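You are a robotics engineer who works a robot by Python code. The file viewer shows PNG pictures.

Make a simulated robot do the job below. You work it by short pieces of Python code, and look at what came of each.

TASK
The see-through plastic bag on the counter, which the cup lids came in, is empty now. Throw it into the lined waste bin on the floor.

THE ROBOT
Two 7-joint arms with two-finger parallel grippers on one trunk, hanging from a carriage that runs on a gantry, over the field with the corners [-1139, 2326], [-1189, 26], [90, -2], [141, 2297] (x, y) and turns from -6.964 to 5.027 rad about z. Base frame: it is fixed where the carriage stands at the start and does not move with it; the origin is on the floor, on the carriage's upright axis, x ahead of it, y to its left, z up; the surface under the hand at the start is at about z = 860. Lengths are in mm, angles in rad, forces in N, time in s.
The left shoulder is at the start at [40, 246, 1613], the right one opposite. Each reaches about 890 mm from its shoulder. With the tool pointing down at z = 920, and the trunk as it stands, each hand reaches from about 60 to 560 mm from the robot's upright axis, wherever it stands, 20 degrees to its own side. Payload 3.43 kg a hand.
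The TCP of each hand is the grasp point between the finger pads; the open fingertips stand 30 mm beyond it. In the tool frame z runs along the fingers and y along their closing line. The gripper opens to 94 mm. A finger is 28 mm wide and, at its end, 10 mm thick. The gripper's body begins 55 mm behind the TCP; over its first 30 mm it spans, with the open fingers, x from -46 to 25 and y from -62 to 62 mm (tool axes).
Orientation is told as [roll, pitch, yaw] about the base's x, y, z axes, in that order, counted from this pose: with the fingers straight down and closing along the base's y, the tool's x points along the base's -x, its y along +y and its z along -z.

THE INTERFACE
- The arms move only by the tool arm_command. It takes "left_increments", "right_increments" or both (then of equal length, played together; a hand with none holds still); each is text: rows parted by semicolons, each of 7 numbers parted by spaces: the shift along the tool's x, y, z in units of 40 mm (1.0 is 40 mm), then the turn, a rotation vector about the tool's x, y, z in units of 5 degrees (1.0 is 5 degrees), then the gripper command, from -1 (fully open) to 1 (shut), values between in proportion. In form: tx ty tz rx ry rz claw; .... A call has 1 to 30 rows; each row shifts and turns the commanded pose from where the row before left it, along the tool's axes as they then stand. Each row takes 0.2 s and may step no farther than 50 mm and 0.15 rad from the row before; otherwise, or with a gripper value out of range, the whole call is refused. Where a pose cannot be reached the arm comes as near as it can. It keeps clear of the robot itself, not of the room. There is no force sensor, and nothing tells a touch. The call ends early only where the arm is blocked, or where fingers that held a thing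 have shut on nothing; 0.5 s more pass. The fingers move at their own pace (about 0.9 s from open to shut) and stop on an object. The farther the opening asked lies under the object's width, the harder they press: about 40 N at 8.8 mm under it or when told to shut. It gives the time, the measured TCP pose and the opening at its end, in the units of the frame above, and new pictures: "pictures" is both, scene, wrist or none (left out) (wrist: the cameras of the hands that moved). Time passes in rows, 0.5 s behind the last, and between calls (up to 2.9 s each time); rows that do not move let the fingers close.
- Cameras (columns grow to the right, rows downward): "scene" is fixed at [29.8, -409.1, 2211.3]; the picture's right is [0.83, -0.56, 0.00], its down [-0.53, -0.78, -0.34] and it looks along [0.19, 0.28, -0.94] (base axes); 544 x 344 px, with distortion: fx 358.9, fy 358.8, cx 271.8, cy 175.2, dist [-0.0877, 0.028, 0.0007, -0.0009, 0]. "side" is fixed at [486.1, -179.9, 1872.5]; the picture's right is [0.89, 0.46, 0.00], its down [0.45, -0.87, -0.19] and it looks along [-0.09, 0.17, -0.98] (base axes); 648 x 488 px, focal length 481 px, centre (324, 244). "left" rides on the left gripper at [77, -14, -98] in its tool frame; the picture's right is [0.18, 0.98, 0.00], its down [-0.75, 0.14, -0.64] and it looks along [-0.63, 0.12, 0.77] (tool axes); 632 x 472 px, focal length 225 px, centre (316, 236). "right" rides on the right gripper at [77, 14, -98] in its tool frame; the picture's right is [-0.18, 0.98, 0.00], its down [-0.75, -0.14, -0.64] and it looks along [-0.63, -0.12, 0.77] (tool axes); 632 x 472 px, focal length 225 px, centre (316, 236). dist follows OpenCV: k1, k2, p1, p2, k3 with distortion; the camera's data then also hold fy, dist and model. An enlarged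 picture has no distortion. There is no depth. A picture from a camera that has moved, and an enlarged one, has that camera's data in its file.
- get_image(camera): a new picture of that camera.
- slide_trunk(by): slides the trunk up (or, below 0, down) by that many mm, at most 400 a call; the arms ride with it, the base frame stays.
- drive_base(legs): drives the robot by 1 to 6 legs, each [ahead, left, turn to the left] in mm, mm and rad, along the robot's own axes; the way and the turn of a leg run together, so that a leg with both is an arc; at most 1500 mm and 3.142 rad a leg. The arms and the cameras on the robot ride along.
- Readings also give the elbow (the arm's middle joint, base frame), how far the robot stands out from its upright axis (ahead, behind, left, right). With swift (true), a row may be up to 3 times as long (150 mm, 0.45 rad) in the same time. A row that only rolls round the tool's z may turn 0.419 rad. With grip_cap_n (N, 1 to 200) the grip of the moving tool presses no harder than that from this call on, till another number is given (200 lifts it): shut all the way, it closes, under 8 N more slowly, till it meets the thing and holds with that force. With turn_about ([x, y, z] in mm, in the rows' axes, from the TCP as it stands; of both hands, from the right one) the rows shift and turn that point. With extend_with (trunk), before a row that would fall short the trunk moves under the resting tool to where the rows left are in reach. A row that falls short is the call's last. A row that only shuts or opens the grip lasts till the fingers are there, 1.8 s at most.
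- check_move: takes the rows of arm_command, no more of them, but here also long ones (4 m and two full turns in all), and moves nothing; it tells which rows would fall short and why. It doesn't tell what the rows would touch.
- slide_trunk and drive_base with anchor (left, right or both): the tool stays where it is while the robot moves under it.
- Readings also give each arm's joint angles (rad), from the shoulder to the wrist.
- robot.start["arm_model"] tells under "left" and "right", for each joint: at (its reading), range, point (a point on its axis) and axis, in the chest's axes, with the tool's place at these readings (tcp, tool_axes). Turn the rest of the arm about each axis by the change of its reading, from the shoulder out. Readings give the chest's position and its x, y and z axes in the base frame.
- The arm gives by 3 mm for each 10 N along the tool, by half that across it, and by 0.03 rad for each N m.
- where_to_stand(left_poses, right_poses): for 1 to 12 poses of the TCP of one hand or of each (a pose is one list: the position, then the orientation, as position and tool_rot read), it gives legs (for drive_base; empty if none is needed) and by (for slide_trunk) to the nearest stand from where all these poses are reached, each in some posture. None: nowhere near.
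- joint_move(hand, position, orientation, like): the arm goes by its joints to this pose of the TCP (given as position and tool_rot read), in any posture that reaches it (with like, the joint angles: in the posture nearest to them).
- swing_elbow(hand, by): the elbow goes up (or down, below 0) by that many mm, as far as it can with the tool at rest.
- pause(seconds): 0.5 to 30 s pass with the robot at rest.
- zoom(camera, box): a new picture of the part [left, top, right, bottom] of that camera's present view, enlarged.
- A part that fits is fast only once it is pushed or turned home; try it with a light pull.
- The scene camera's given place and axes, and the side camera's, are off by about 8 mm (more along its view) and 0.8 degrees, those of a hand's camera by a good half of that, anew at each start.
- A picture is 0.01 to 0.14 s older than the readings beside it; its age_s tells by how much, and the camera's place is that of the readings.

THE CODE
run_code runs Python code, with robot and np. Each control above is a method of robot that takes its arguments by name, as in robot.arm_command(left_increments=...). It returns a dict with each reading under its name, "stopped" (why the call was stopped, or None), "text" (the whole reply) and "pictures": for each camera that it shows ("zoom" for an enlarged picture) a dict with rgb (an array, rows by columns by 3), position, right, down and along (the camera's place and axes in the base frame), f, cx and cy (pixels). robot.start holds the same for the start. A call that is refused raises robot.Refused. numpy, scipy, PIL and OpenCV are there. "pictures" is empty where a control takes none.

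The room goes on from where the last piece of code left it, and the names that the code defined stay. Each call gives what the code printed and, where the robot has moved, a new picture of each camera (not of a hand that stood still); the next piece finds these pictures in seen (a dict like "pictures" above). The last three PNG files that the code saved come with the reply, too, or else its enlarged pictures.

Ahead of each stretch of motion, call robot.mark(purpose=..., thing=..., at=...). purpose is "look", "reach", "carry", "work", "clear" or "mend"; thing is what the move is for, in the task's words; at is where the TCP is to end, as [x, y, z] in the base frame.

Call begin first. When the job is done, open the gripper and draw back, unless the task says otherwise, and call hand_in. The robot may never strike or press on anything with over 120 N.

Request:
begin()

```text
The code runs in /workdir/runs/start0.
clock: 0.0
left_position: [584.3, 244.8, 1172.7]
left_tool_rot: [-0.002, 0.0, -0.001]
left_grip_width: 93.9
left_joint angles: [0.478, -0.002, -0.003, 1.278, 0.005, -1.754, -0.003]
left_elbow: [221.9, 246.3, 1329.3]
right_position: [597.4, -248.2, 1163.1]
right_tool_rot: [0.0, -0.001, 0.0]
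right_grip_width: 94.1
right_joint angles: [0.518, 0.002, -0.002, 1.189, 0.017, -1.709, -0.017]
right_elbow: [233.4, -248.7, 1335.2]
trunk travel left (down, up): [-766.0, 15.0]
robot x, y, heading: [2.3, 0.2, 0.0]
stands out: [643.0, 94.0, 307.0, 310.0]
chest position: [-0.5, 0.3, 1613.2]
chest axes: [[1.0, 0.0, 0.0], [0.0, 1.0, 0.0], [0.0, 0.0, 1.0]]
at 0 s; pictures: scene, right, left, side
```

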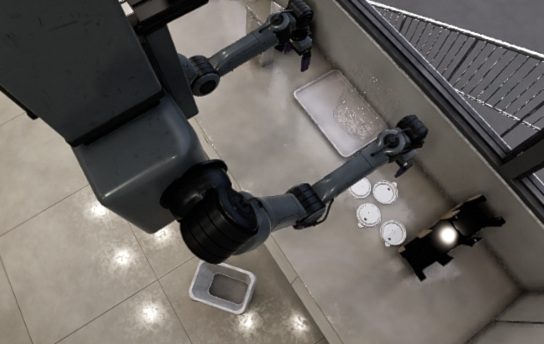

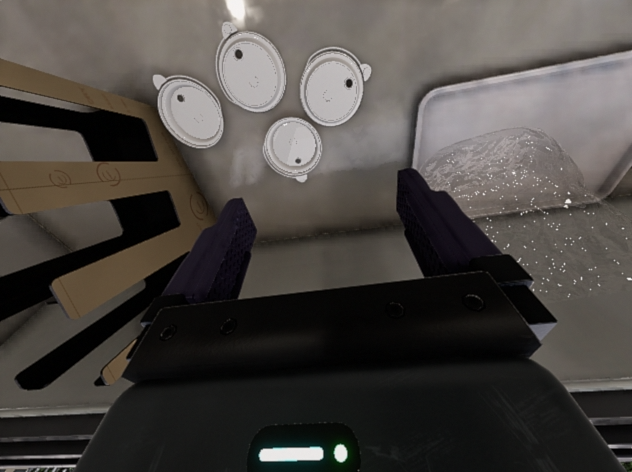

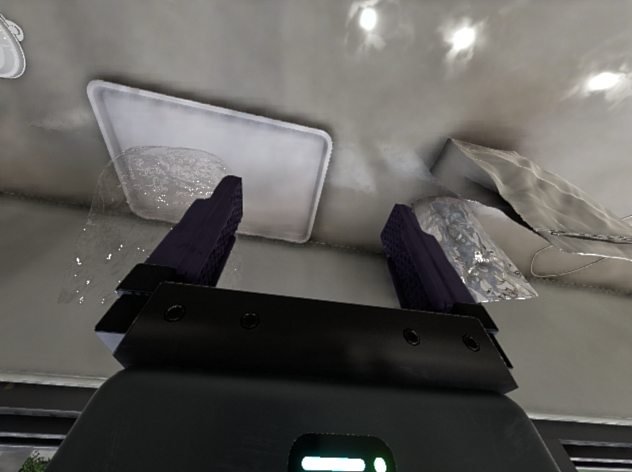

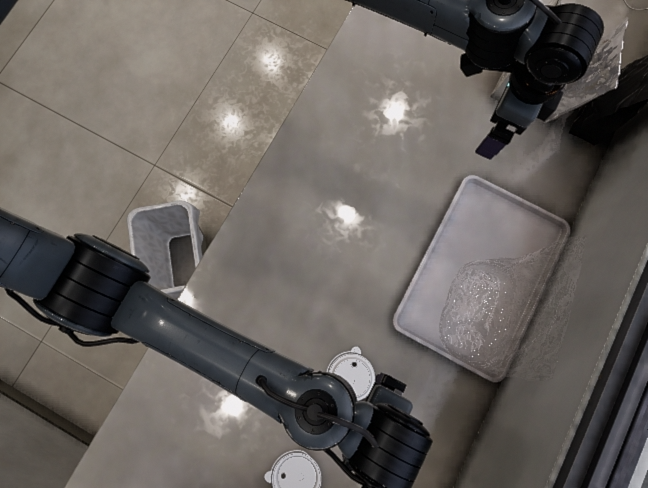

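```python
print(robot.start.keys())
print(robot.start['arm_model'])
z1=robot.zoom(camera='side',box=[380,160,620,400])
z2=robot.zoom(camera='scene',box=[280,50,420,180])
z3=robot.zoom(camera='scene',box=[170,240,280,330])
print(z1['pictures']['zoom'].keys())
```

```text
dict_keys(['stopped', 'text', 'clock', 'left_position', 'left_tool_rot', 'left_grip_width', 'left_joint angles', 'left_elbow', 'right_position', 'right_tool_rot', 'right_grip_width', 'right_joint angles', 'right_elbow', 'trunk travel left (down, up)', 'robot x, y, heading', 'stands out', 'chest position', 'chest axes', 'pictures', 'arm_model'])
{'left': {'at': [0.4777, -0.00105, -0.00332, 1.27723, 0.00611, -1.75493, -0.00297], 'range': [[-1.15192, 2.96706], [-0.40143, 2.56563], [-2.56563, 2.56563], [0.03491, 2.51327], [-1.46608, 1.46608], [-2.00713, 2.00713], [-3.00197, 3.00197]], 'point': [[40.0, 173.2, 0.0], [40.0, 246.2, 0.0], [86.7, 246.1, -90.2], [223.5, 245.7, -286.5], [507.5, 244.8, -265.4], [584.4, 245.0, -251.1], [584.4, 244.9, -306.1]], 'axis': [[0.0, -1.0, 0.0], [0.888, 0.0, 0.4598], [-0.4598, 0.0011, 0.888], [-0.0034, -1.0, -0.0006], [-0.1831, 0.0001, 0.9831], [0.0026, -1.0, 0.0006], [-0.0001, 0.0006, 1.0]], 'slides': [False, False, False, False, False, False, False], 'tcp': [584.4, 244.9, -441.1], 'tool_axes': [[-1.0, 0.0003, -0.0001], [0.0003, 1.0, -0.0006], [0.0001, -0.0006, -1.0]]}, 'right': {'at': [0.51906, 0.00192, -0.0014, 1.18944, 0.01745, -1.7085, -0.01693], 'range': [[-1.15192, 2.96706], [-0.40143, 2.56563], [-2.56563, 2.56563], [0.03491, 2.51327], [-1.46608, 1.46608], [-2.00713, 2.00713], [-3.00197, 3.00197]], 'point': [[40.0, -173.2, 0.0], [40.0, -246.2, 0.0], [90.4, -246.4, -88.2], [235.2, -246.8, -278.6], [519.9, -246.7, -270.8], [597.3, -248.0, -260.1], [597.3, -248.0, -315.1]],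 'axis': [[0.0, -1.0, 0.0], [-0.8683, 0.0, -0.496], [0.496, -0.002, -0.8683], [0.0002, -1.0, 0.0024], [0.1372, -0.0024, -0.9905], [-0.017, -0.9999, 0.0], [0.0, 0.0, -1.0]], 'slides': [False, False, False, False, False, False, False], 'tcp': [597.3, -248.0, -450.1], 'tool_axes': [[-1.0, 0.0001, 0.0], [0.0001, 1.0, 0.0], [0.0, 0.0, -1.0]]}}
dict_keys(['position', 'right', 'down', 'along', 'f', 'cx', 'cy', 'age_s', 'rgb'])
at 0 s; pictures: 002_zoom.png, 003_zoom.png, 004_zoom.png
```

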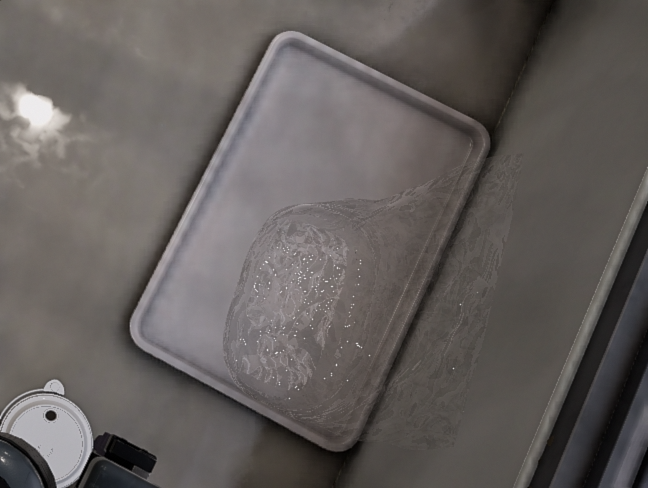

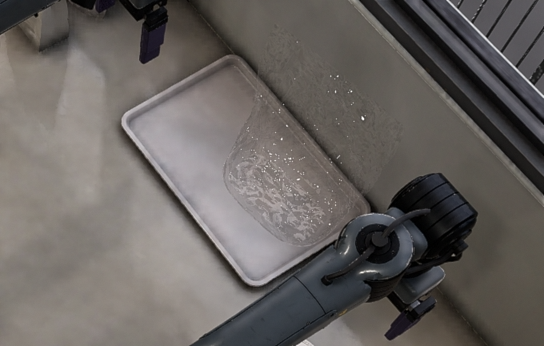

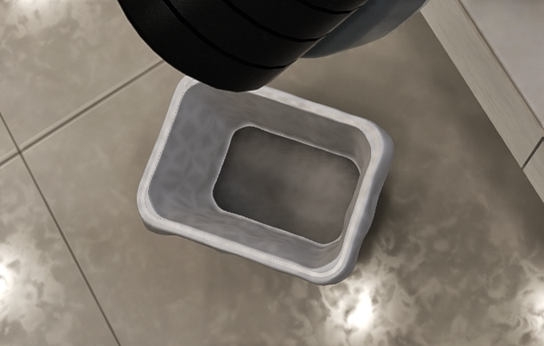

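```python
z4=robot.zoom(camera='left',box=[40,110,280,320])
z5=robot.zoom(camera='right',box=[400,100,632,320])
z6=robot.zoom(camera='left',box=[390,120,632,320])
```

```text
at 0 s; pictures: 005_zoom.png, 006_zoom.png, 007_zoom.png
```

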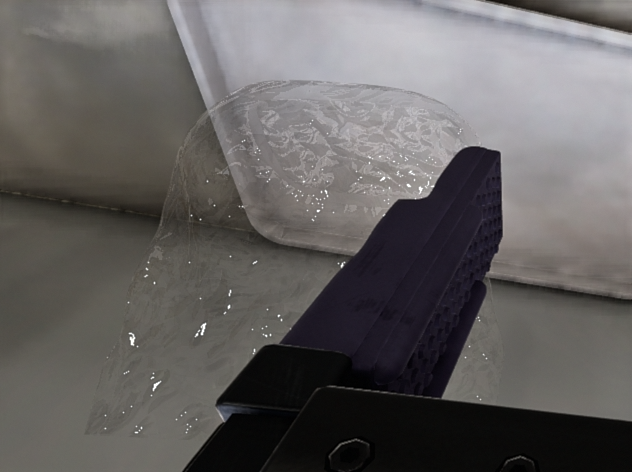

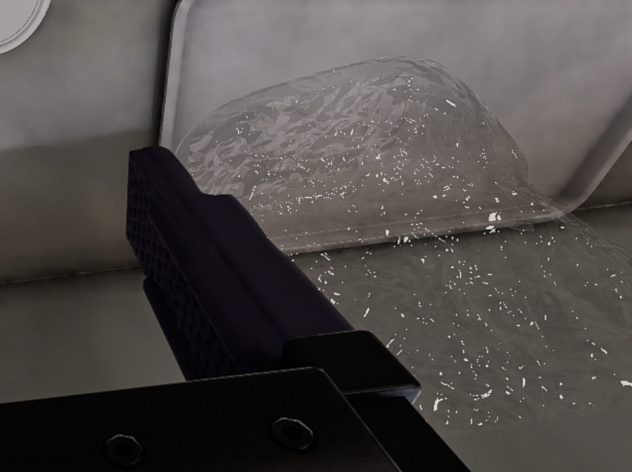

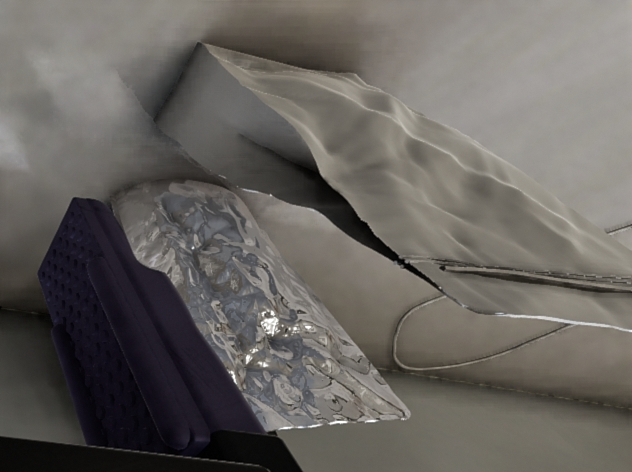

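```python
import cv2
from PIL import Image
from scipy.spatial.transform import Rotation as Rot
def ray(p,u,v):
    if 'dist' in p and p.get('dist') is not None:
        K=np.array([[p['f'],0,p['cx']],[0,p.get('fy',p['f']),p['cy']],[0,0,1]])
        x,y=cv2.undistortPoints(np.array([[[u,v]]],float),K,np.array(p['dist'],float))[0,0]
    else:
        x=(u-p['cx'])/p['f'];y=(v-p['cy'])/p['f']
    d=np.array(p['along'])+x*np.array(p['right'])+y*np.array(p['down'])
    return np.array(p['position'],float),d/np.linalg.norm(d)
def onz(p,u,v,z):
    o,d=ray(p,u,v);return o+d*(z-o[2])/d[2]
def tri(*obs):
    A=np.zeros((3,3));b=np.zeros(3);rs=[ray(*o) for o in obs]
    for o,d in rs:
        M=np.eye(3)-np.outer(d,d);A+=M;b+=M@o
    X=np.linalg.solve(A,b)
    return X.round(1),[round(float(np.linalg.norm(np.cross(X-o,d))),1) for o,d in rs]
def proj(p,X):
    r=np.array(X,float)-np.array(p['position']);z=r@np.array(p['along'])
    return np.array([p['cx']+p['f']*(r@np.array(p['right']))/z,p['cy']+p['f']*(r@np.array(p['down']))/z])
def enh(p,name,s=2,clip=4):
    im=np.array(p['rgb']).astype(np.uint8)
    g=cv2.cvtColor(im,cv2.COLOR_RGB2GRAY)
    g=cv2.createCLAHE(clip,(6,6)).apply(g)
    Image.fromarray(cv2.resize(g,None,fx=s,fy=s,interpolation=cv2.INTER_CUBIC)).save(name)
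Z=lambda z:z['pictures']['zoom']
zs=Z(robot.zoom(camera='side',box=[420,225,620,395]))
zc=Z(robot.zoom(camera='scene',box=[315,65,415,155]))
zr=Z(robot.zoom(camera='right',box=[400,110,632,330]))
enh(zs,'a.png');enh(zc,'b.png');enh(Z(z4),'c.png')
```

```text
at 0 s; pictures: a.png, b.png, c.png
```

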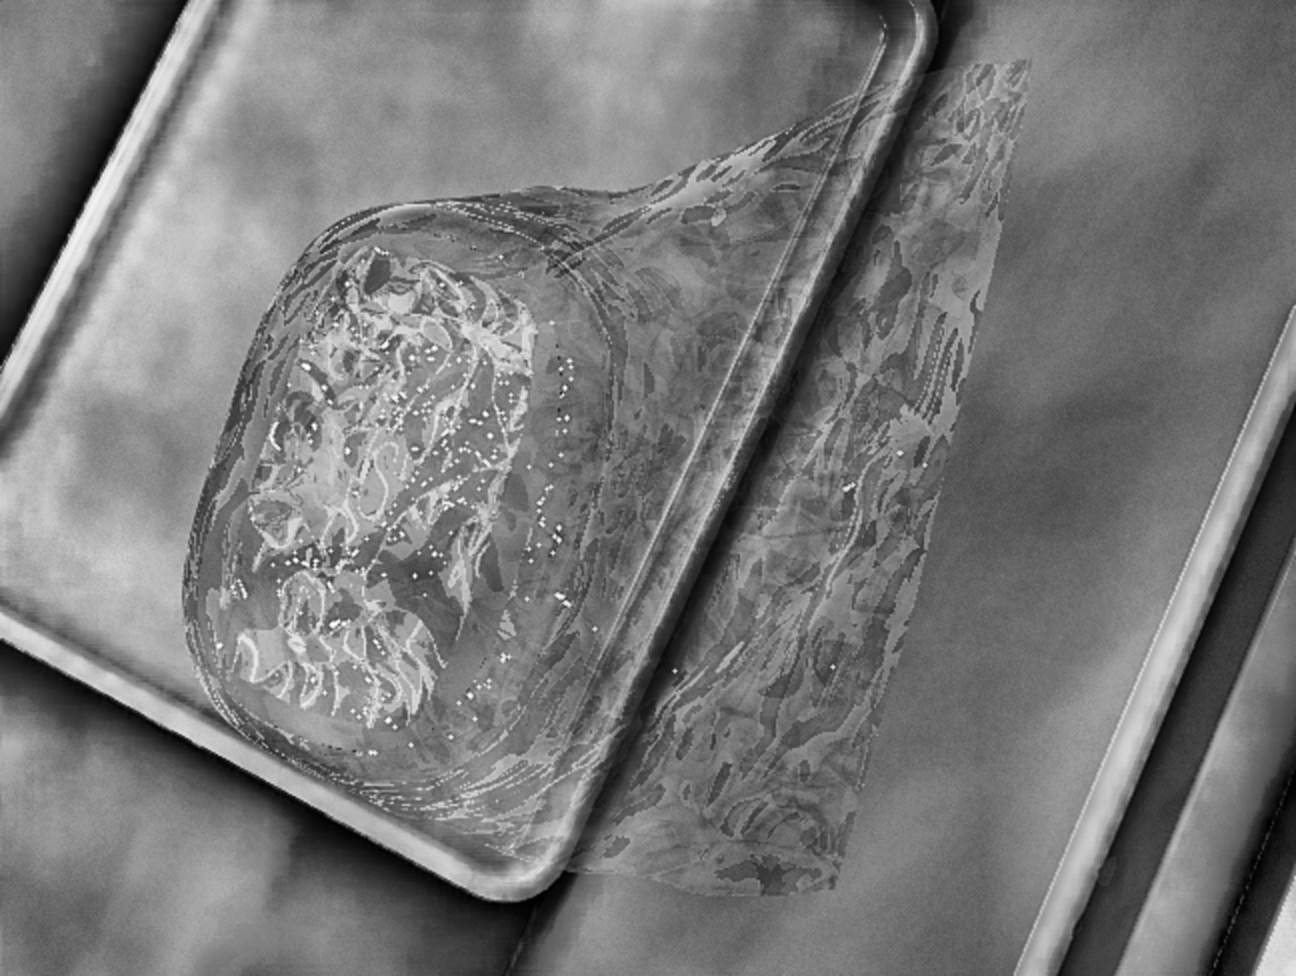

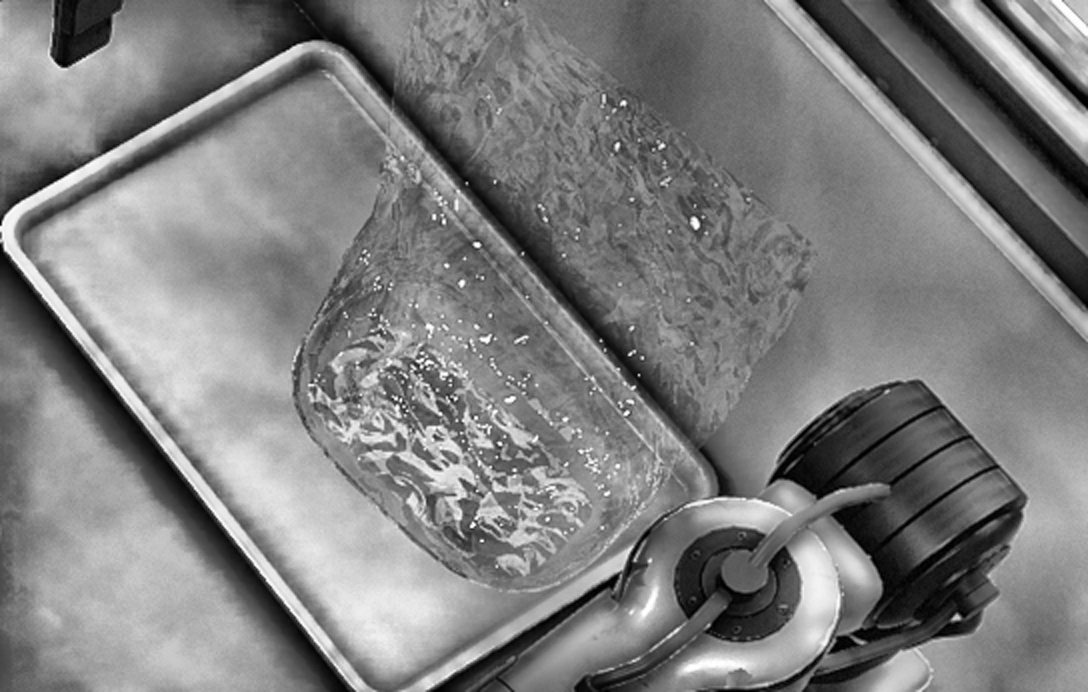

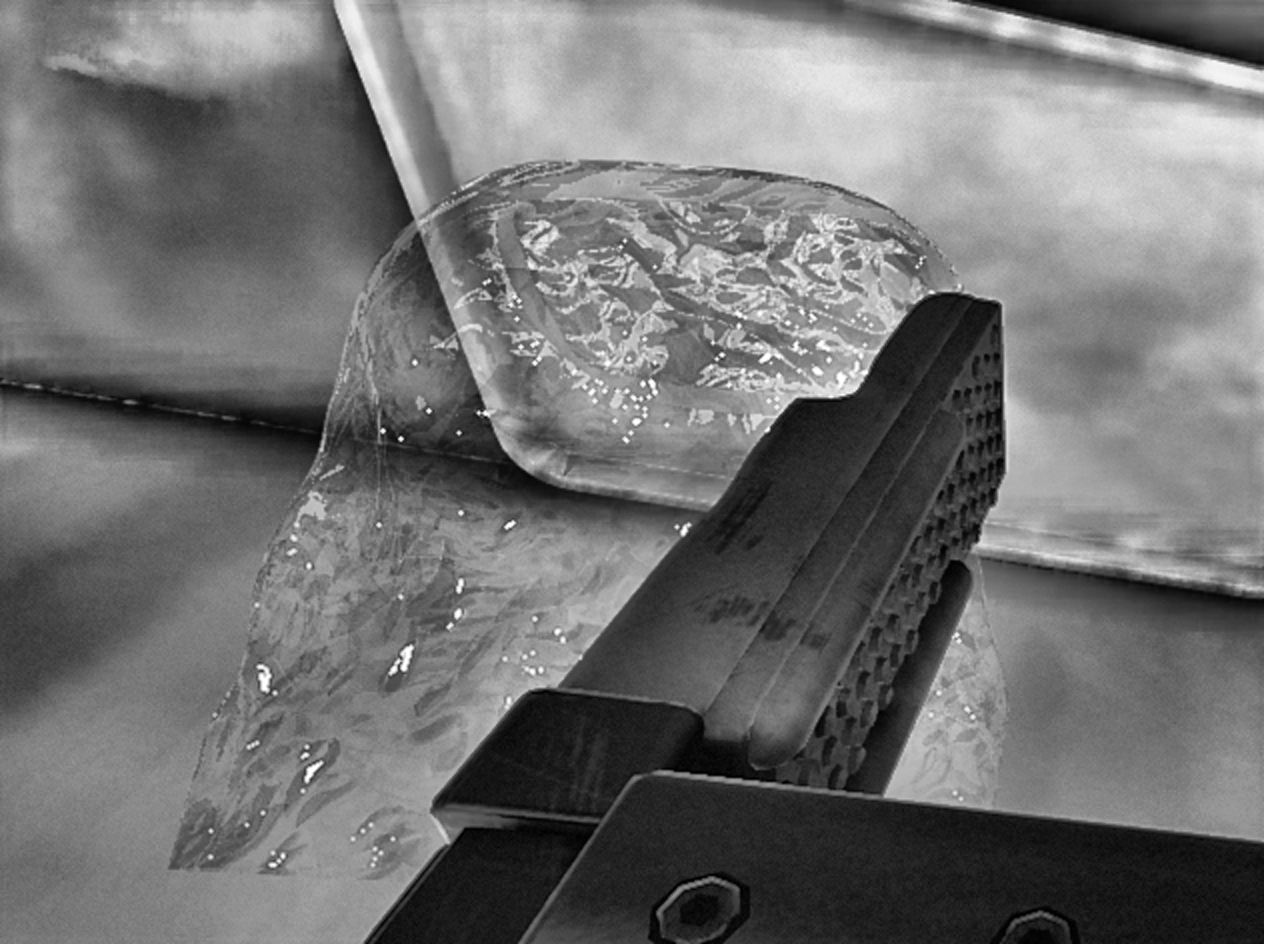

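```python
zl=Z(z4)
print('top -y',tri((zs,836/2,888/2),(zc,815/2,250/2),(zl,169/2,868/2)))
print('top -y',tri((zs,836/2,888/2),(zl,169/2,868/2)))
print('top +y',tri((zs,1031/2,60/2),(Z(z2),276,22)))
# tray corners
S=robot.start['pictures']
print(S['scene'].keys())
print('tray',tri((Z(z1),285,32),(Z(z2),122,120),(S['left'],330,132)))
print('tray',tri((Z(z1),131,335),(Z(z2),252,286),(S['left'],89,82),(S['right'],422,91)))
print('tray',tri((Z(z1),490,135),(Z(z2),234,55),(S['left'],308,242)))
print('tray',tri((Z(z1),345,451),(zl,530/2,472/2)))
print('bottom', onz(zs,380/2,480/2,865),onz(zc,450/2,450/2,865))
for u,v in [(400,203),(183,600),(300,770),(620,380),(580,600),(270,320)]: print(onz(zs,u/2,v/2,890))
zb=Z(robot.zoom(camera='side',box=[110,185,230,305]))
zb2=Z(robot.zoom(camera='scene',box=[180,250,270,320]))
zc2=Z(robot.zoom(camera='scene',box=[325,40,415,130]))
enh(zc2,'a.png')
Image.fromarray(np.array(zb['rgb'])).resize((1296,976)).save('b.png')
Image.fromarray(np.array(zb2['rgb'])).resize((1088,692)).save('c.png')
print(np.array(zb2['rgb']).shape)
```

```text
top -y (array([ 834.9,  -74. , 1086. ]), [3.5, 10.2, 7.7])
top -y (array([ 835.5,  -70. , 1091.7]), [2.3, 2.3])
top +y (array([ 814.7,  184.9, 1045.7]), [4.8, 4.8])
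dict_keys(['position', 'right', 'down', 'along', 'f', 'cx', 'cy', 'fy', 'dist', 'model', 'age_s', 'rgb'])
tray (array([611.9, 278.7, 842.1]), [9.2, 8.5, 4.9])
tray (array([600.6, -93.4, 862.9]), [4.8, 10.8, 8.3, 4.9])
tray (array([847.6, 270.9, 864.1]), [2.6, 15.4, 13.5])
tray (array([839.9, -92.3, 875.7]), [4.5, 4.5])
bottom [733.68617559  16.98318303 865.        ] [723.20074547  -1.42111942 865.        ]
[693.71124033 106.06971248 890.        ]
[683.22216339 -57.79831538 890.        ]
[743.43977473 -91.8850017  890.        ]
[788.99157284  83.62554737 890.        ]
[806.69796227   6.06655966 890.        ]
[669.61376867  45.99461321 890.        ]
(346, 544, 3)
at 0 s; pictures: a.png, b.png, c.png
```

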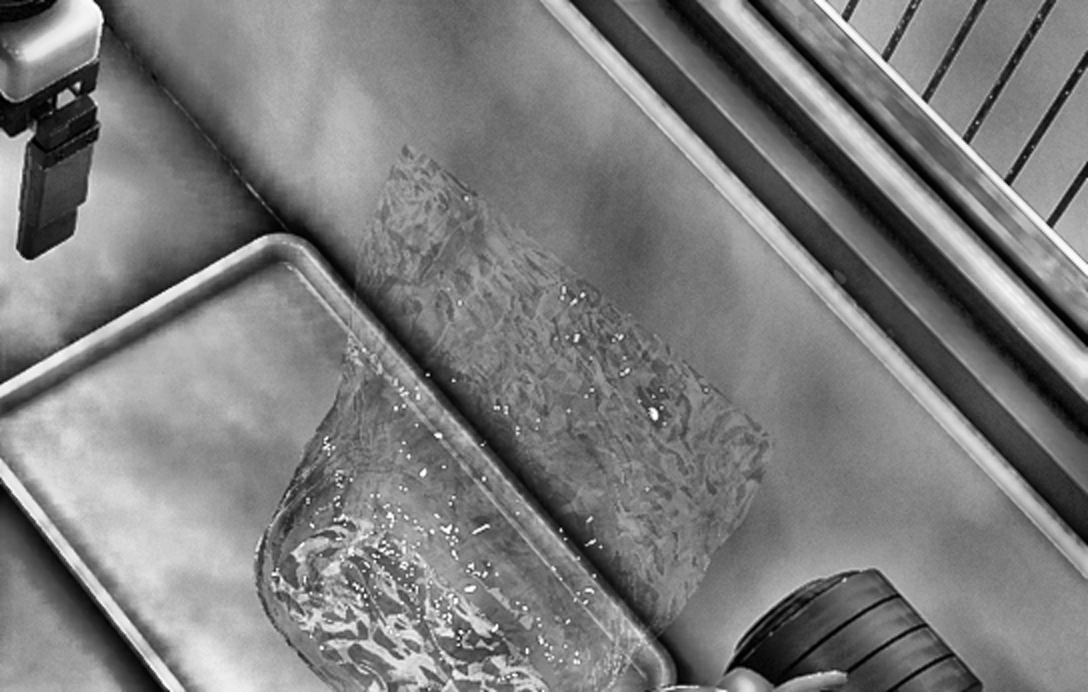

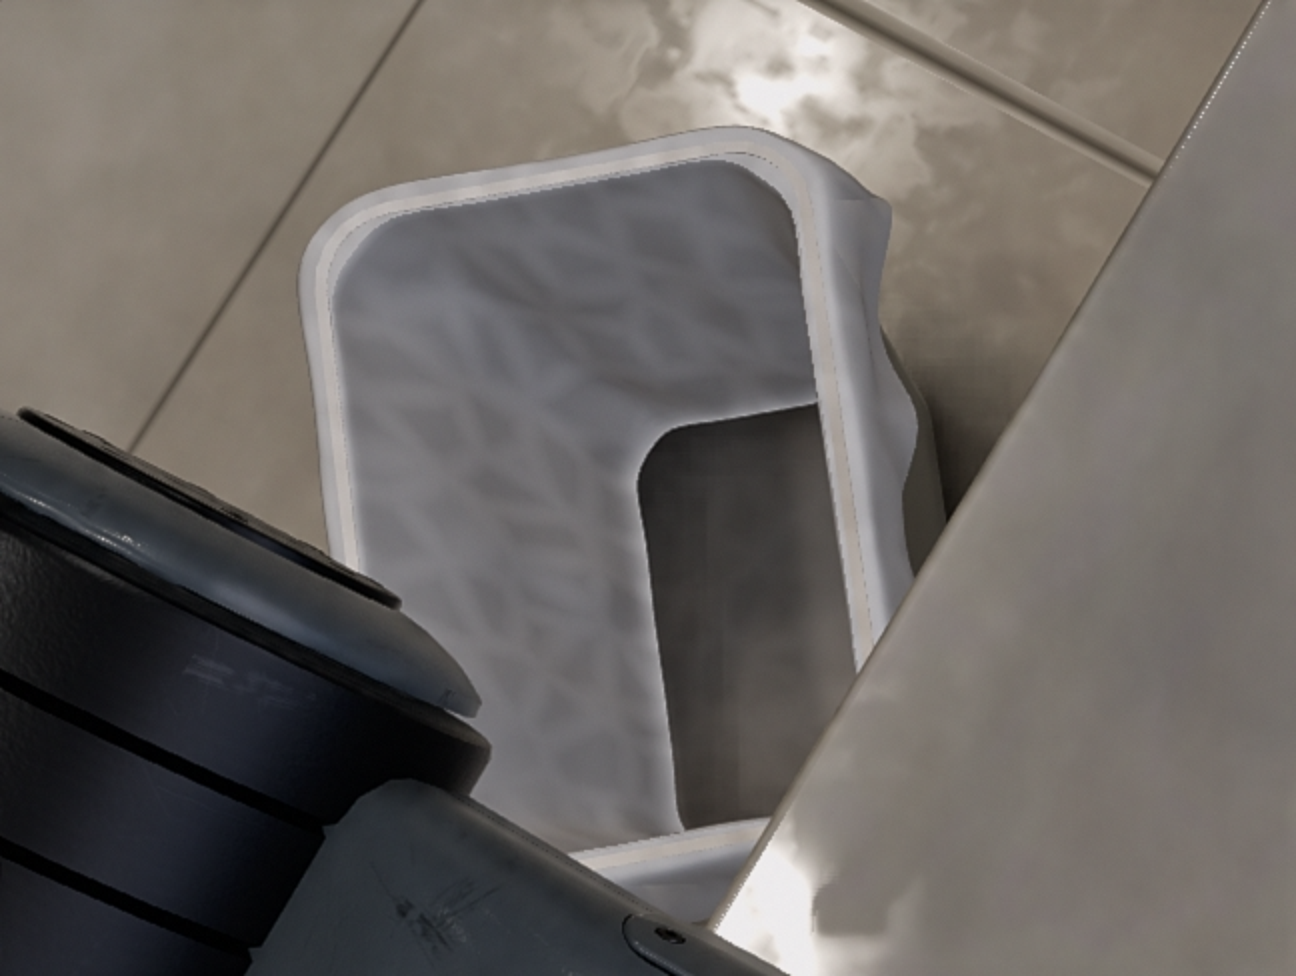

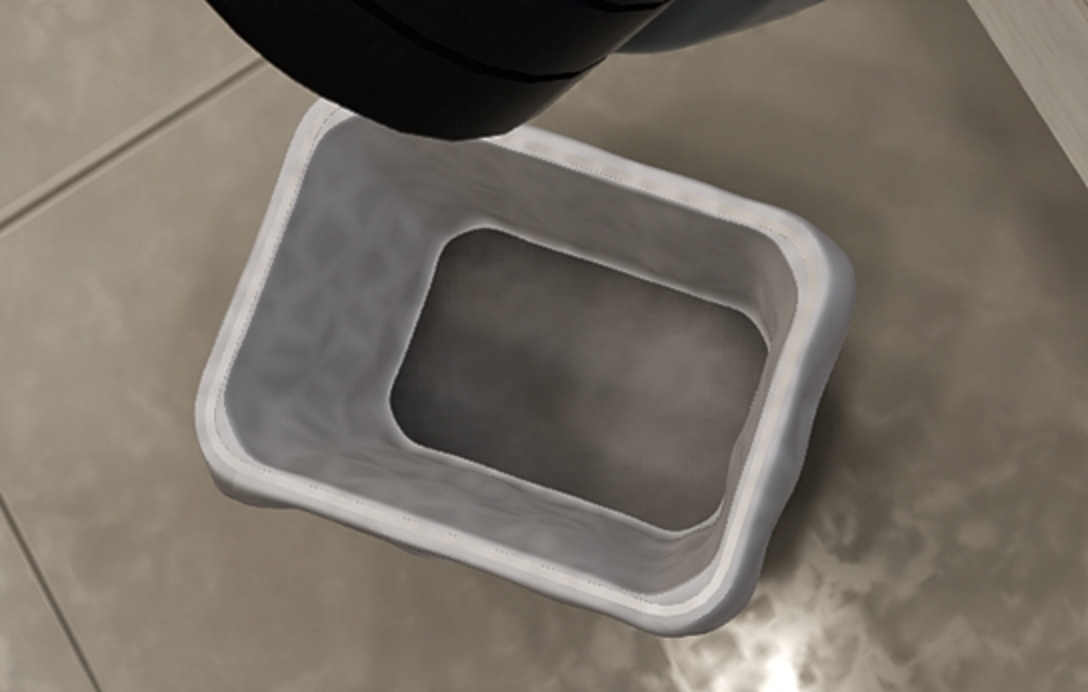

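```python
print('top +y',tri((zs,1031/2,60/2),(zc2,405/2,143/2)))
print('top -y',tri((zs,836/2,888/2),(zc2,773/2,437/2)))
# bin rim corners
print('A',tri((zb,345/2,225/2),(zb2,222/2,457/2)))
print('B',tri((zb,785/2,162/2),(zb2,325/2,112/2)))
print('bottom A',tri((zb,650/2,445/2),(zb2,397/2,428/2)))
for z in (250,300,350):
    print(z,[onz(zb2,u/2,v/2,z).round() for u,v in [(222,457),(325,112),(805,245),(700,603)]],[onz(zb,u/2,v/2,z).round() for u,v in [(345,225),(785,162)]])
print([onz(zb2,u/2,v/2,5).round() for u,v in [(397,428),(458,234),(762,325),(700,527)]],onz(zb,325,222,5))
# counter edge
print([onz(S['side'],u,v,860).round() for u,v in [(352,8),(232,207),(68,487)]])
print([onz(S['scene'],u,v,860).round() for u,v in [(270,237),(342,343)]])
# wall
print([onz(S['side'],u,v,860).round() for u,v in [(600,160),(455,470)]])
print(tri((S['side'],155,165),(S['scene'],159,277)))
Image.fromarray(np.array(S['side']['rgb'])).resize((1296,976),Image.BICUBIC).save('a.png')
Image.fromarray(np.array(S['scene']['rgb'])).resize((1632,1032),Image.BICUBIC).save('b.png')
enh(zr,'c.png')
```

```text
top +y (array([ 817.9,  188.3, 1037.6]), [5.1, 5.1])
top -y (array([ 856.7,  -65.9, 1041.5]), [1.8, 1.8])
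A (array([-308.1, -121.2,  225.1]), [19.4, 19.4])
B (array([-168.1,    4.2,  194.6]), [9.4, 9.4])
bottom A (array([-257.2, -130.8,  -76.5]), [15.9, 15.9])
250 [array([-298., -143.,  250.]), array([-160.,  -16.,  250.]), array([  24., -227.,  250.]), array([-123., -351.,  250.])] [array([-303., -104.,  250.]), array([-150.,    7.,  250.])]
300 [array([-290., -150.,  300.]), array([-155.,  -26.,  300.]), array([  24., -231.,  300.]), array([-119., -352.,  300.])] [array([-278., -106.,  300.]), array([-130.,    1.,  300.])]
350 [array([-282., -157.,  350.]), array([-150.,  -36.,  350.]), array([  24., -236.,  350.]), array([-115., -354.,  350.])] [array([-254., -108.,  350.]), array([-110.,   -5.,  350.])]
[array([-242., -155.,    5.]), array([-152.,  -78.,    5.]), array([ -25., -229.,    5.]), array([-119., -307.,    5.])] [-231.78776358 -117.94895954    5.        ]
[array([191., 534., 860.]), array([179., -22., 860.]), array([ 173., -662.,  860.])]
[array([ 160., -204.,  860.]), array([ 160., -655.,  860.])]
[array([852., 447., 860.]), array([ 831., -287.,  860.])]
(array([-456. ,  113.5,  -21.2]), [12.0, 12.0])
at 0 s; pictures: a.png, b.png, c.png
```

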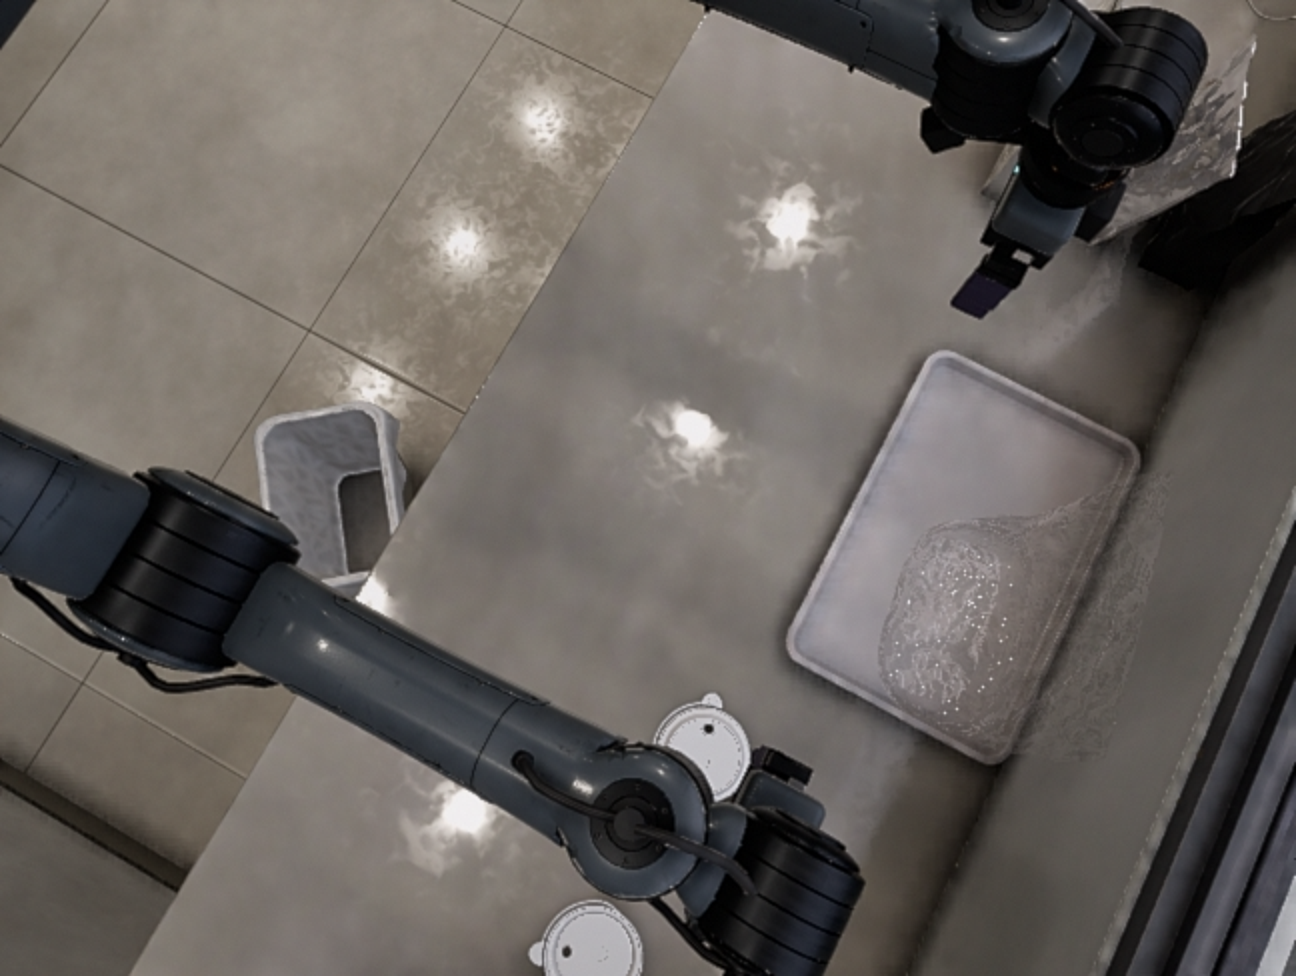

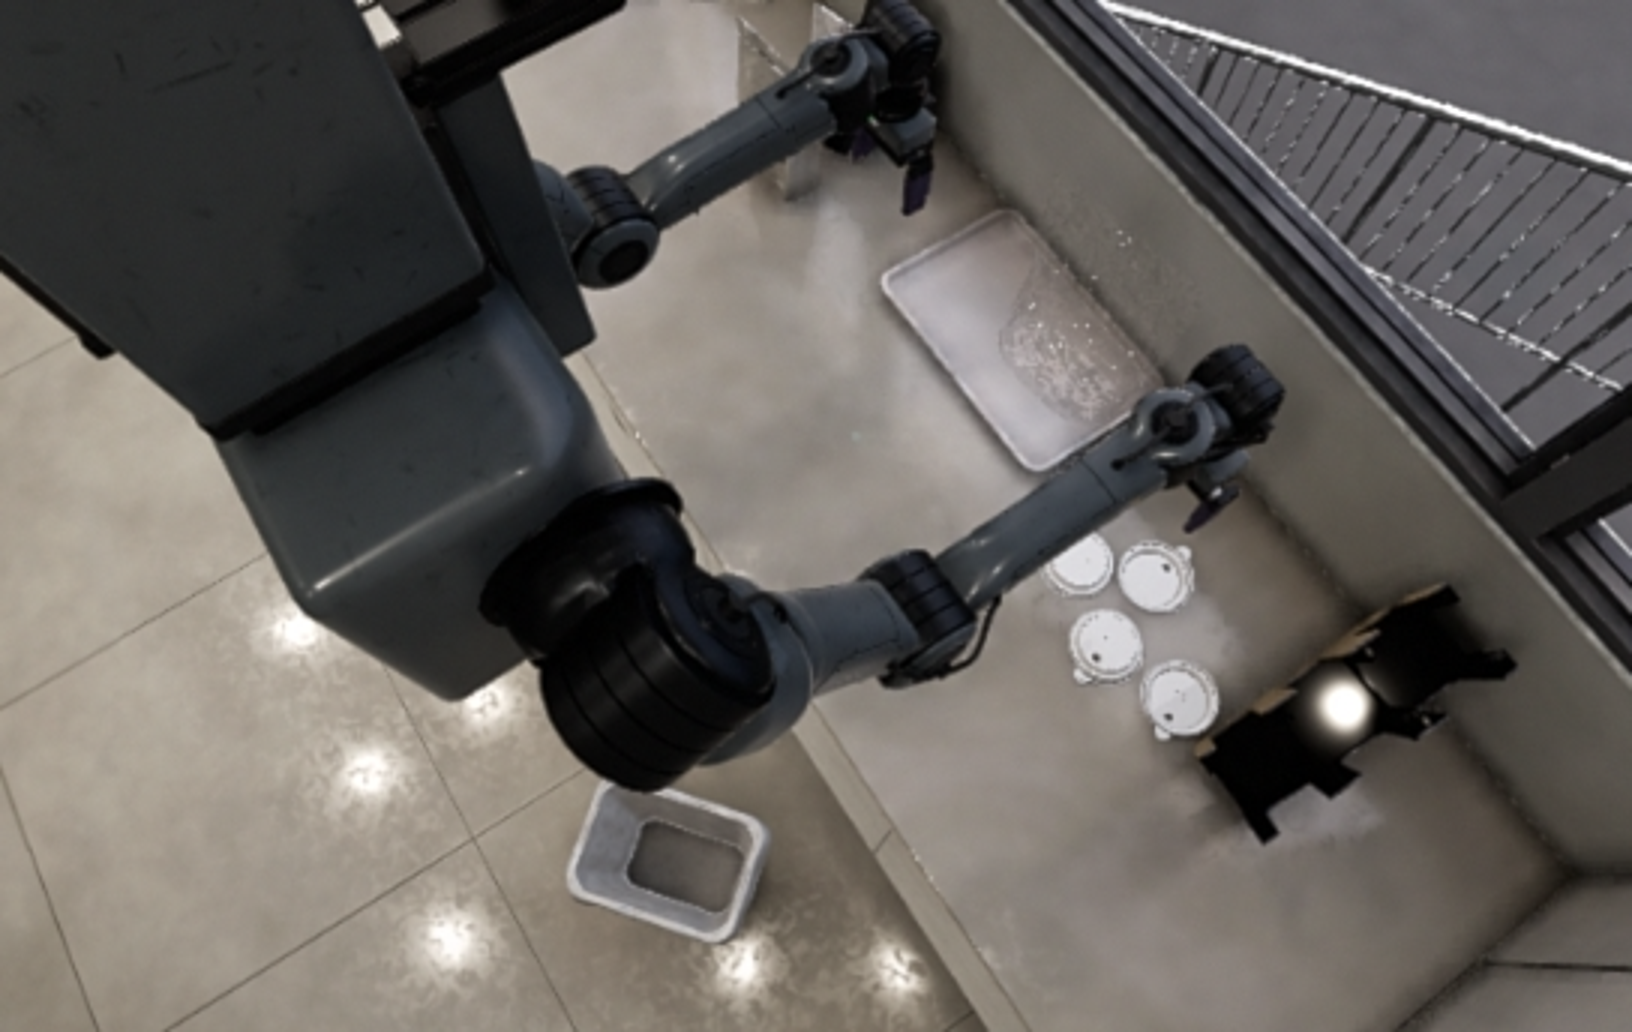

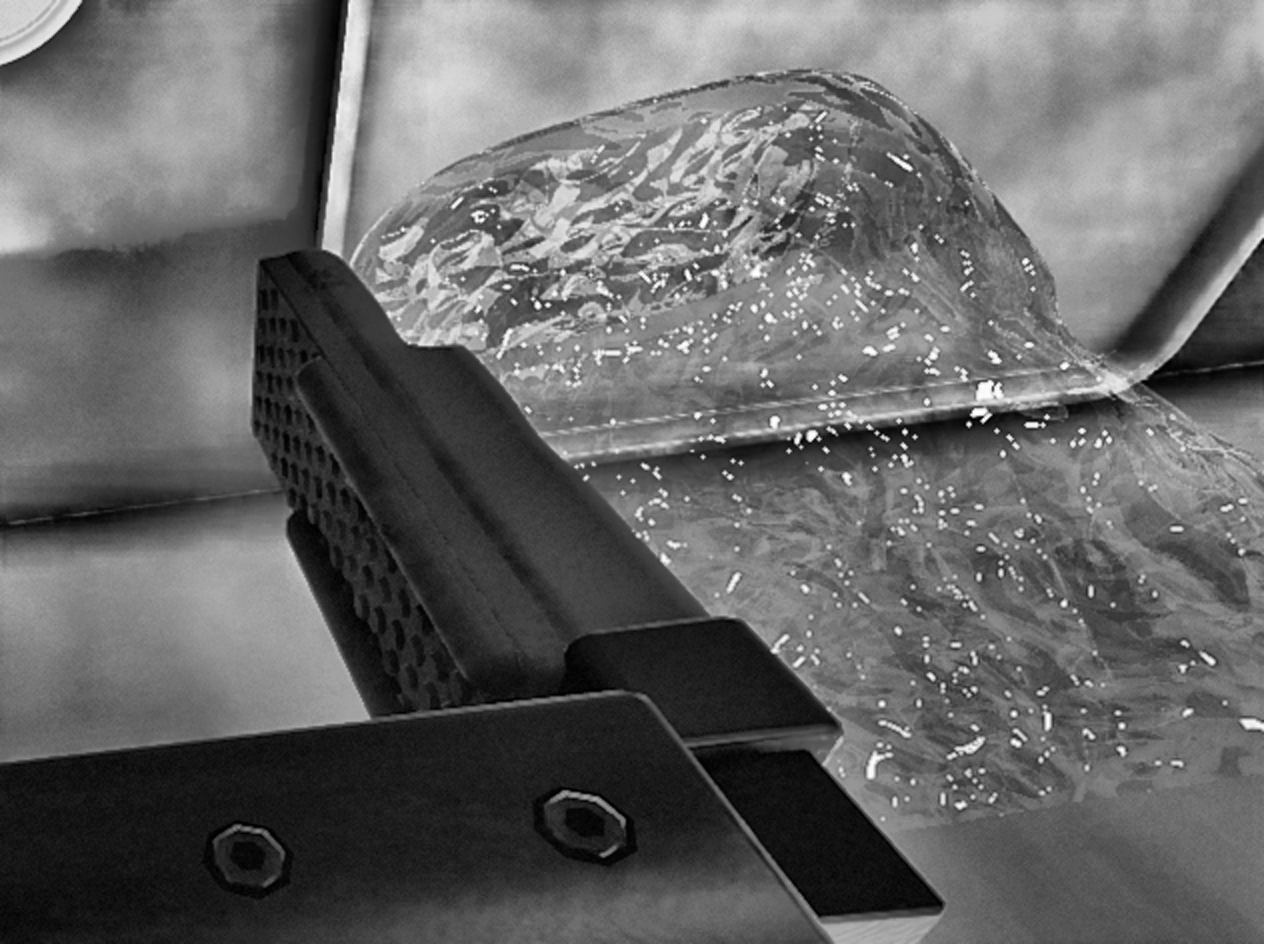

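```python
l1=Z(robot.zoom(camera='side',box=[220,338,420,488]))
l2=Z(robot.zoom(camera='scene',box=[320,170,450,252]))
l3=Z(robot.zoom(camera='right',box=[140,10,380,190]))
def up(p,name,s=2): Image.fromarray(cv2.resize(np.array(p['rgb']),None,fx=s,fy=s,interpolation=cv2.INTER_CUBIC)).save(name)
up(l1,'a.png');up(l2,'b.png');up(l3,'c.png')
```

```text
at 0 s; pictures: a.png, b.png, c.png
```

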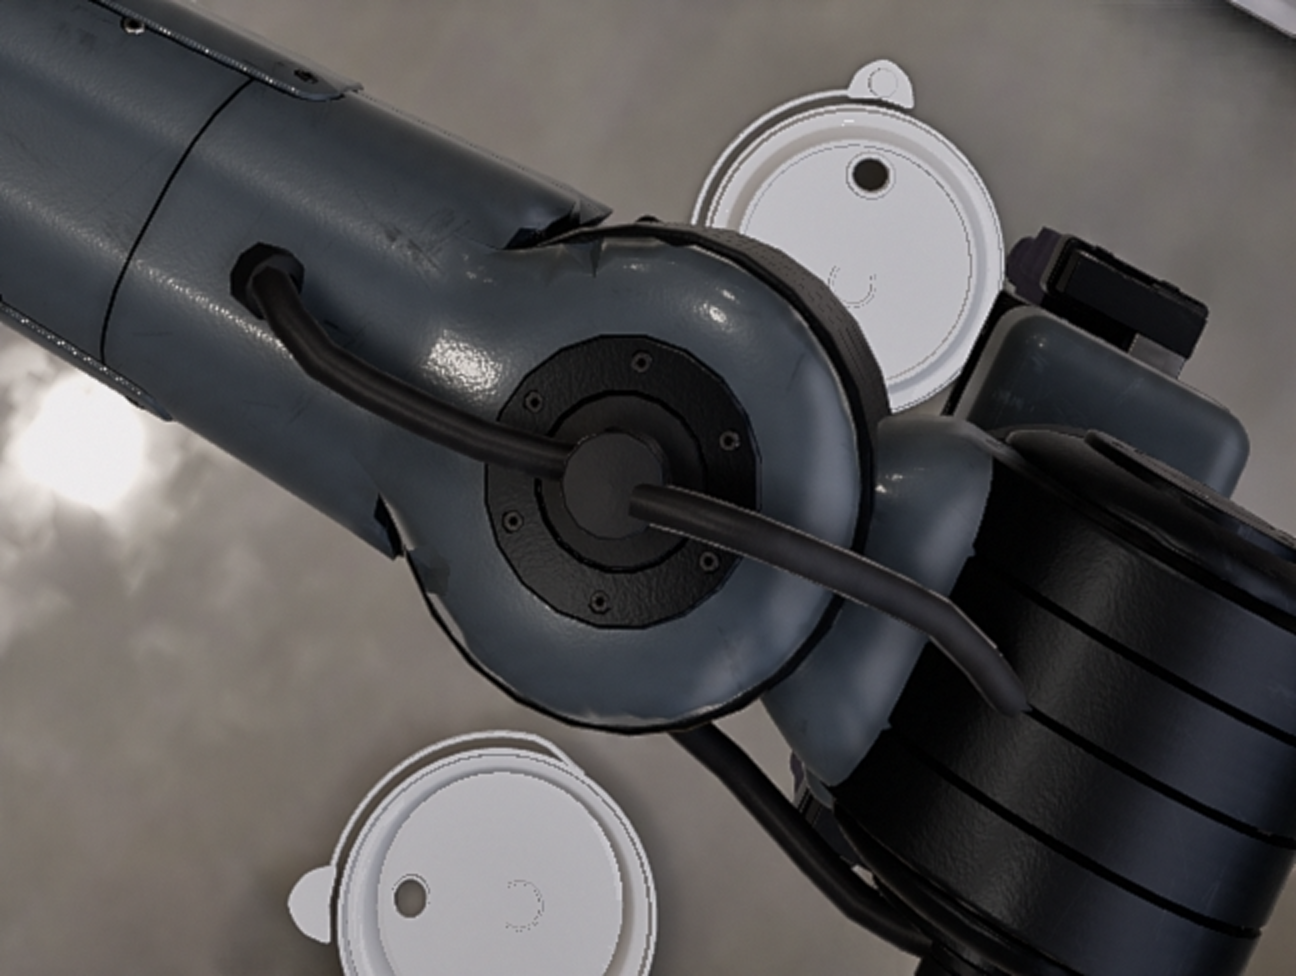

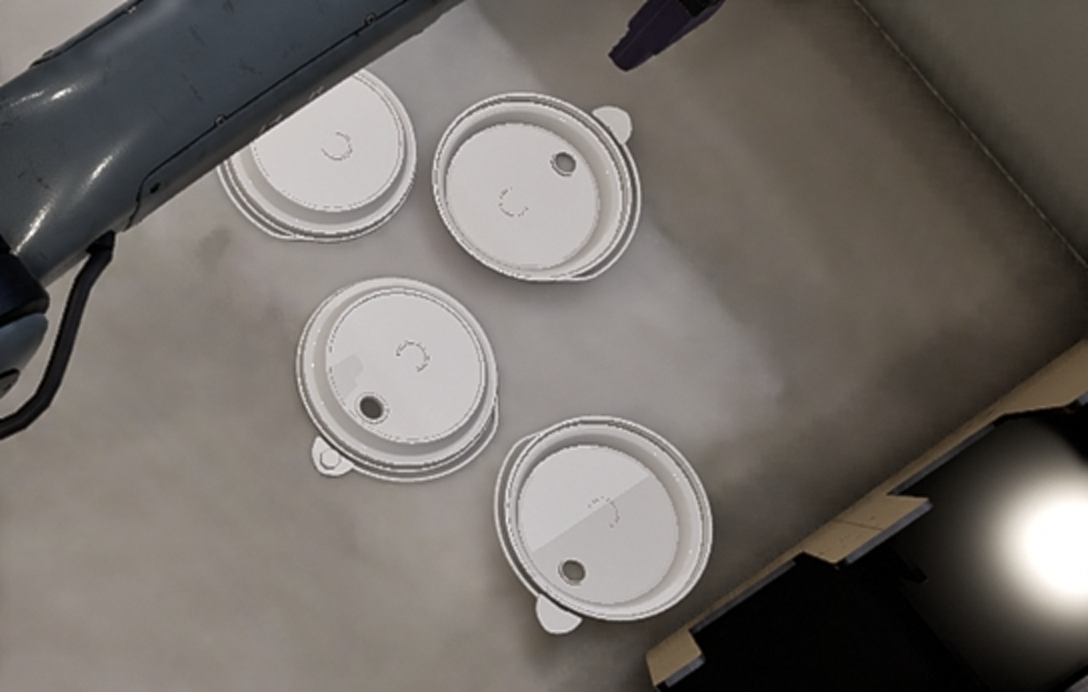

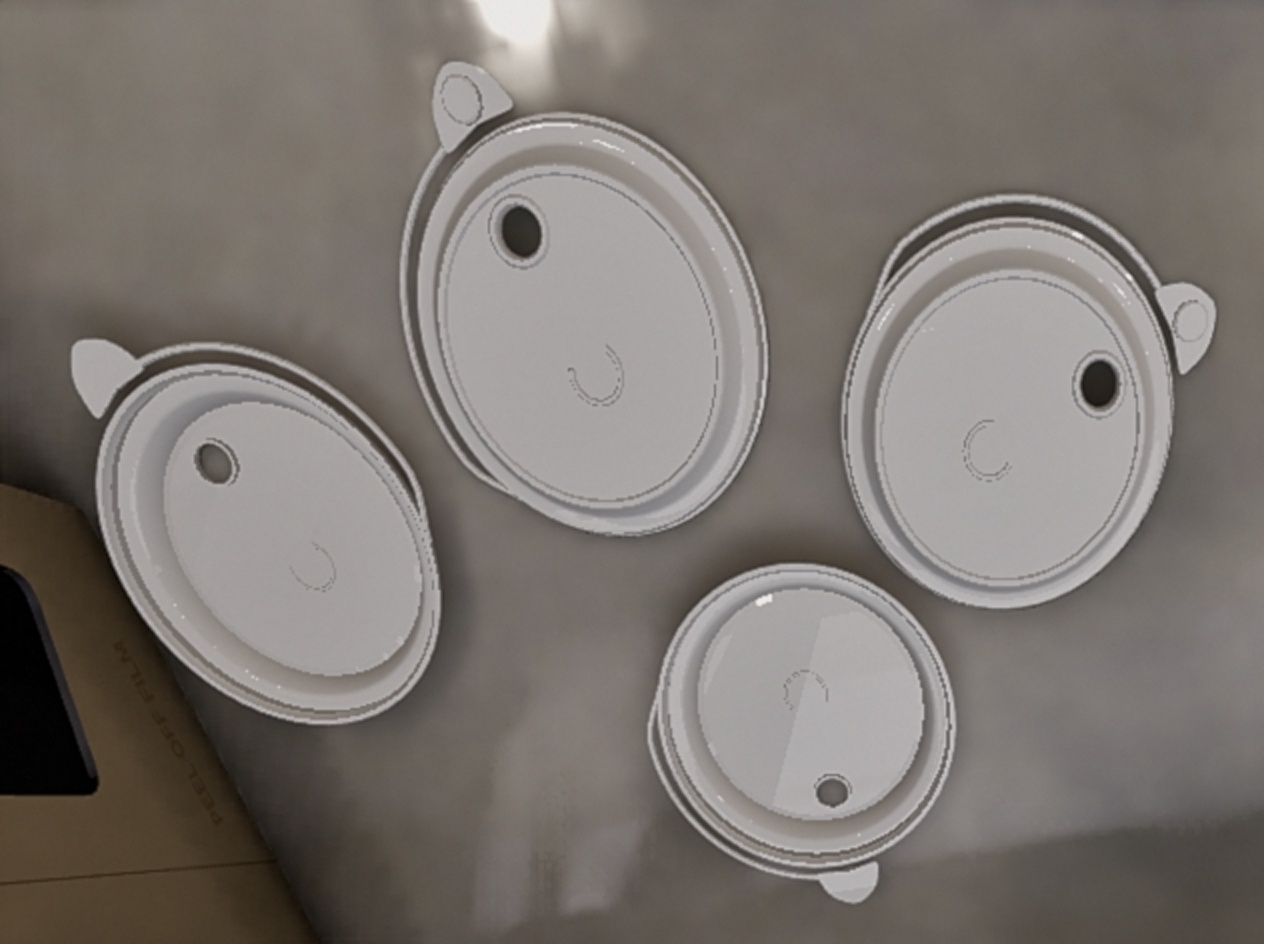

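```python
f1=Z(robot.zoom(camera='side',box=[440,90,600,250]))
f2=Z(robot.zoom(camera='scene',box=[260,30,370,110]))
up(f1,'a.png');up(f2,'b.png');up(S['left'],'c.png')
```

```text
at 0 s; pictures: a.png, b.png, c.png
```

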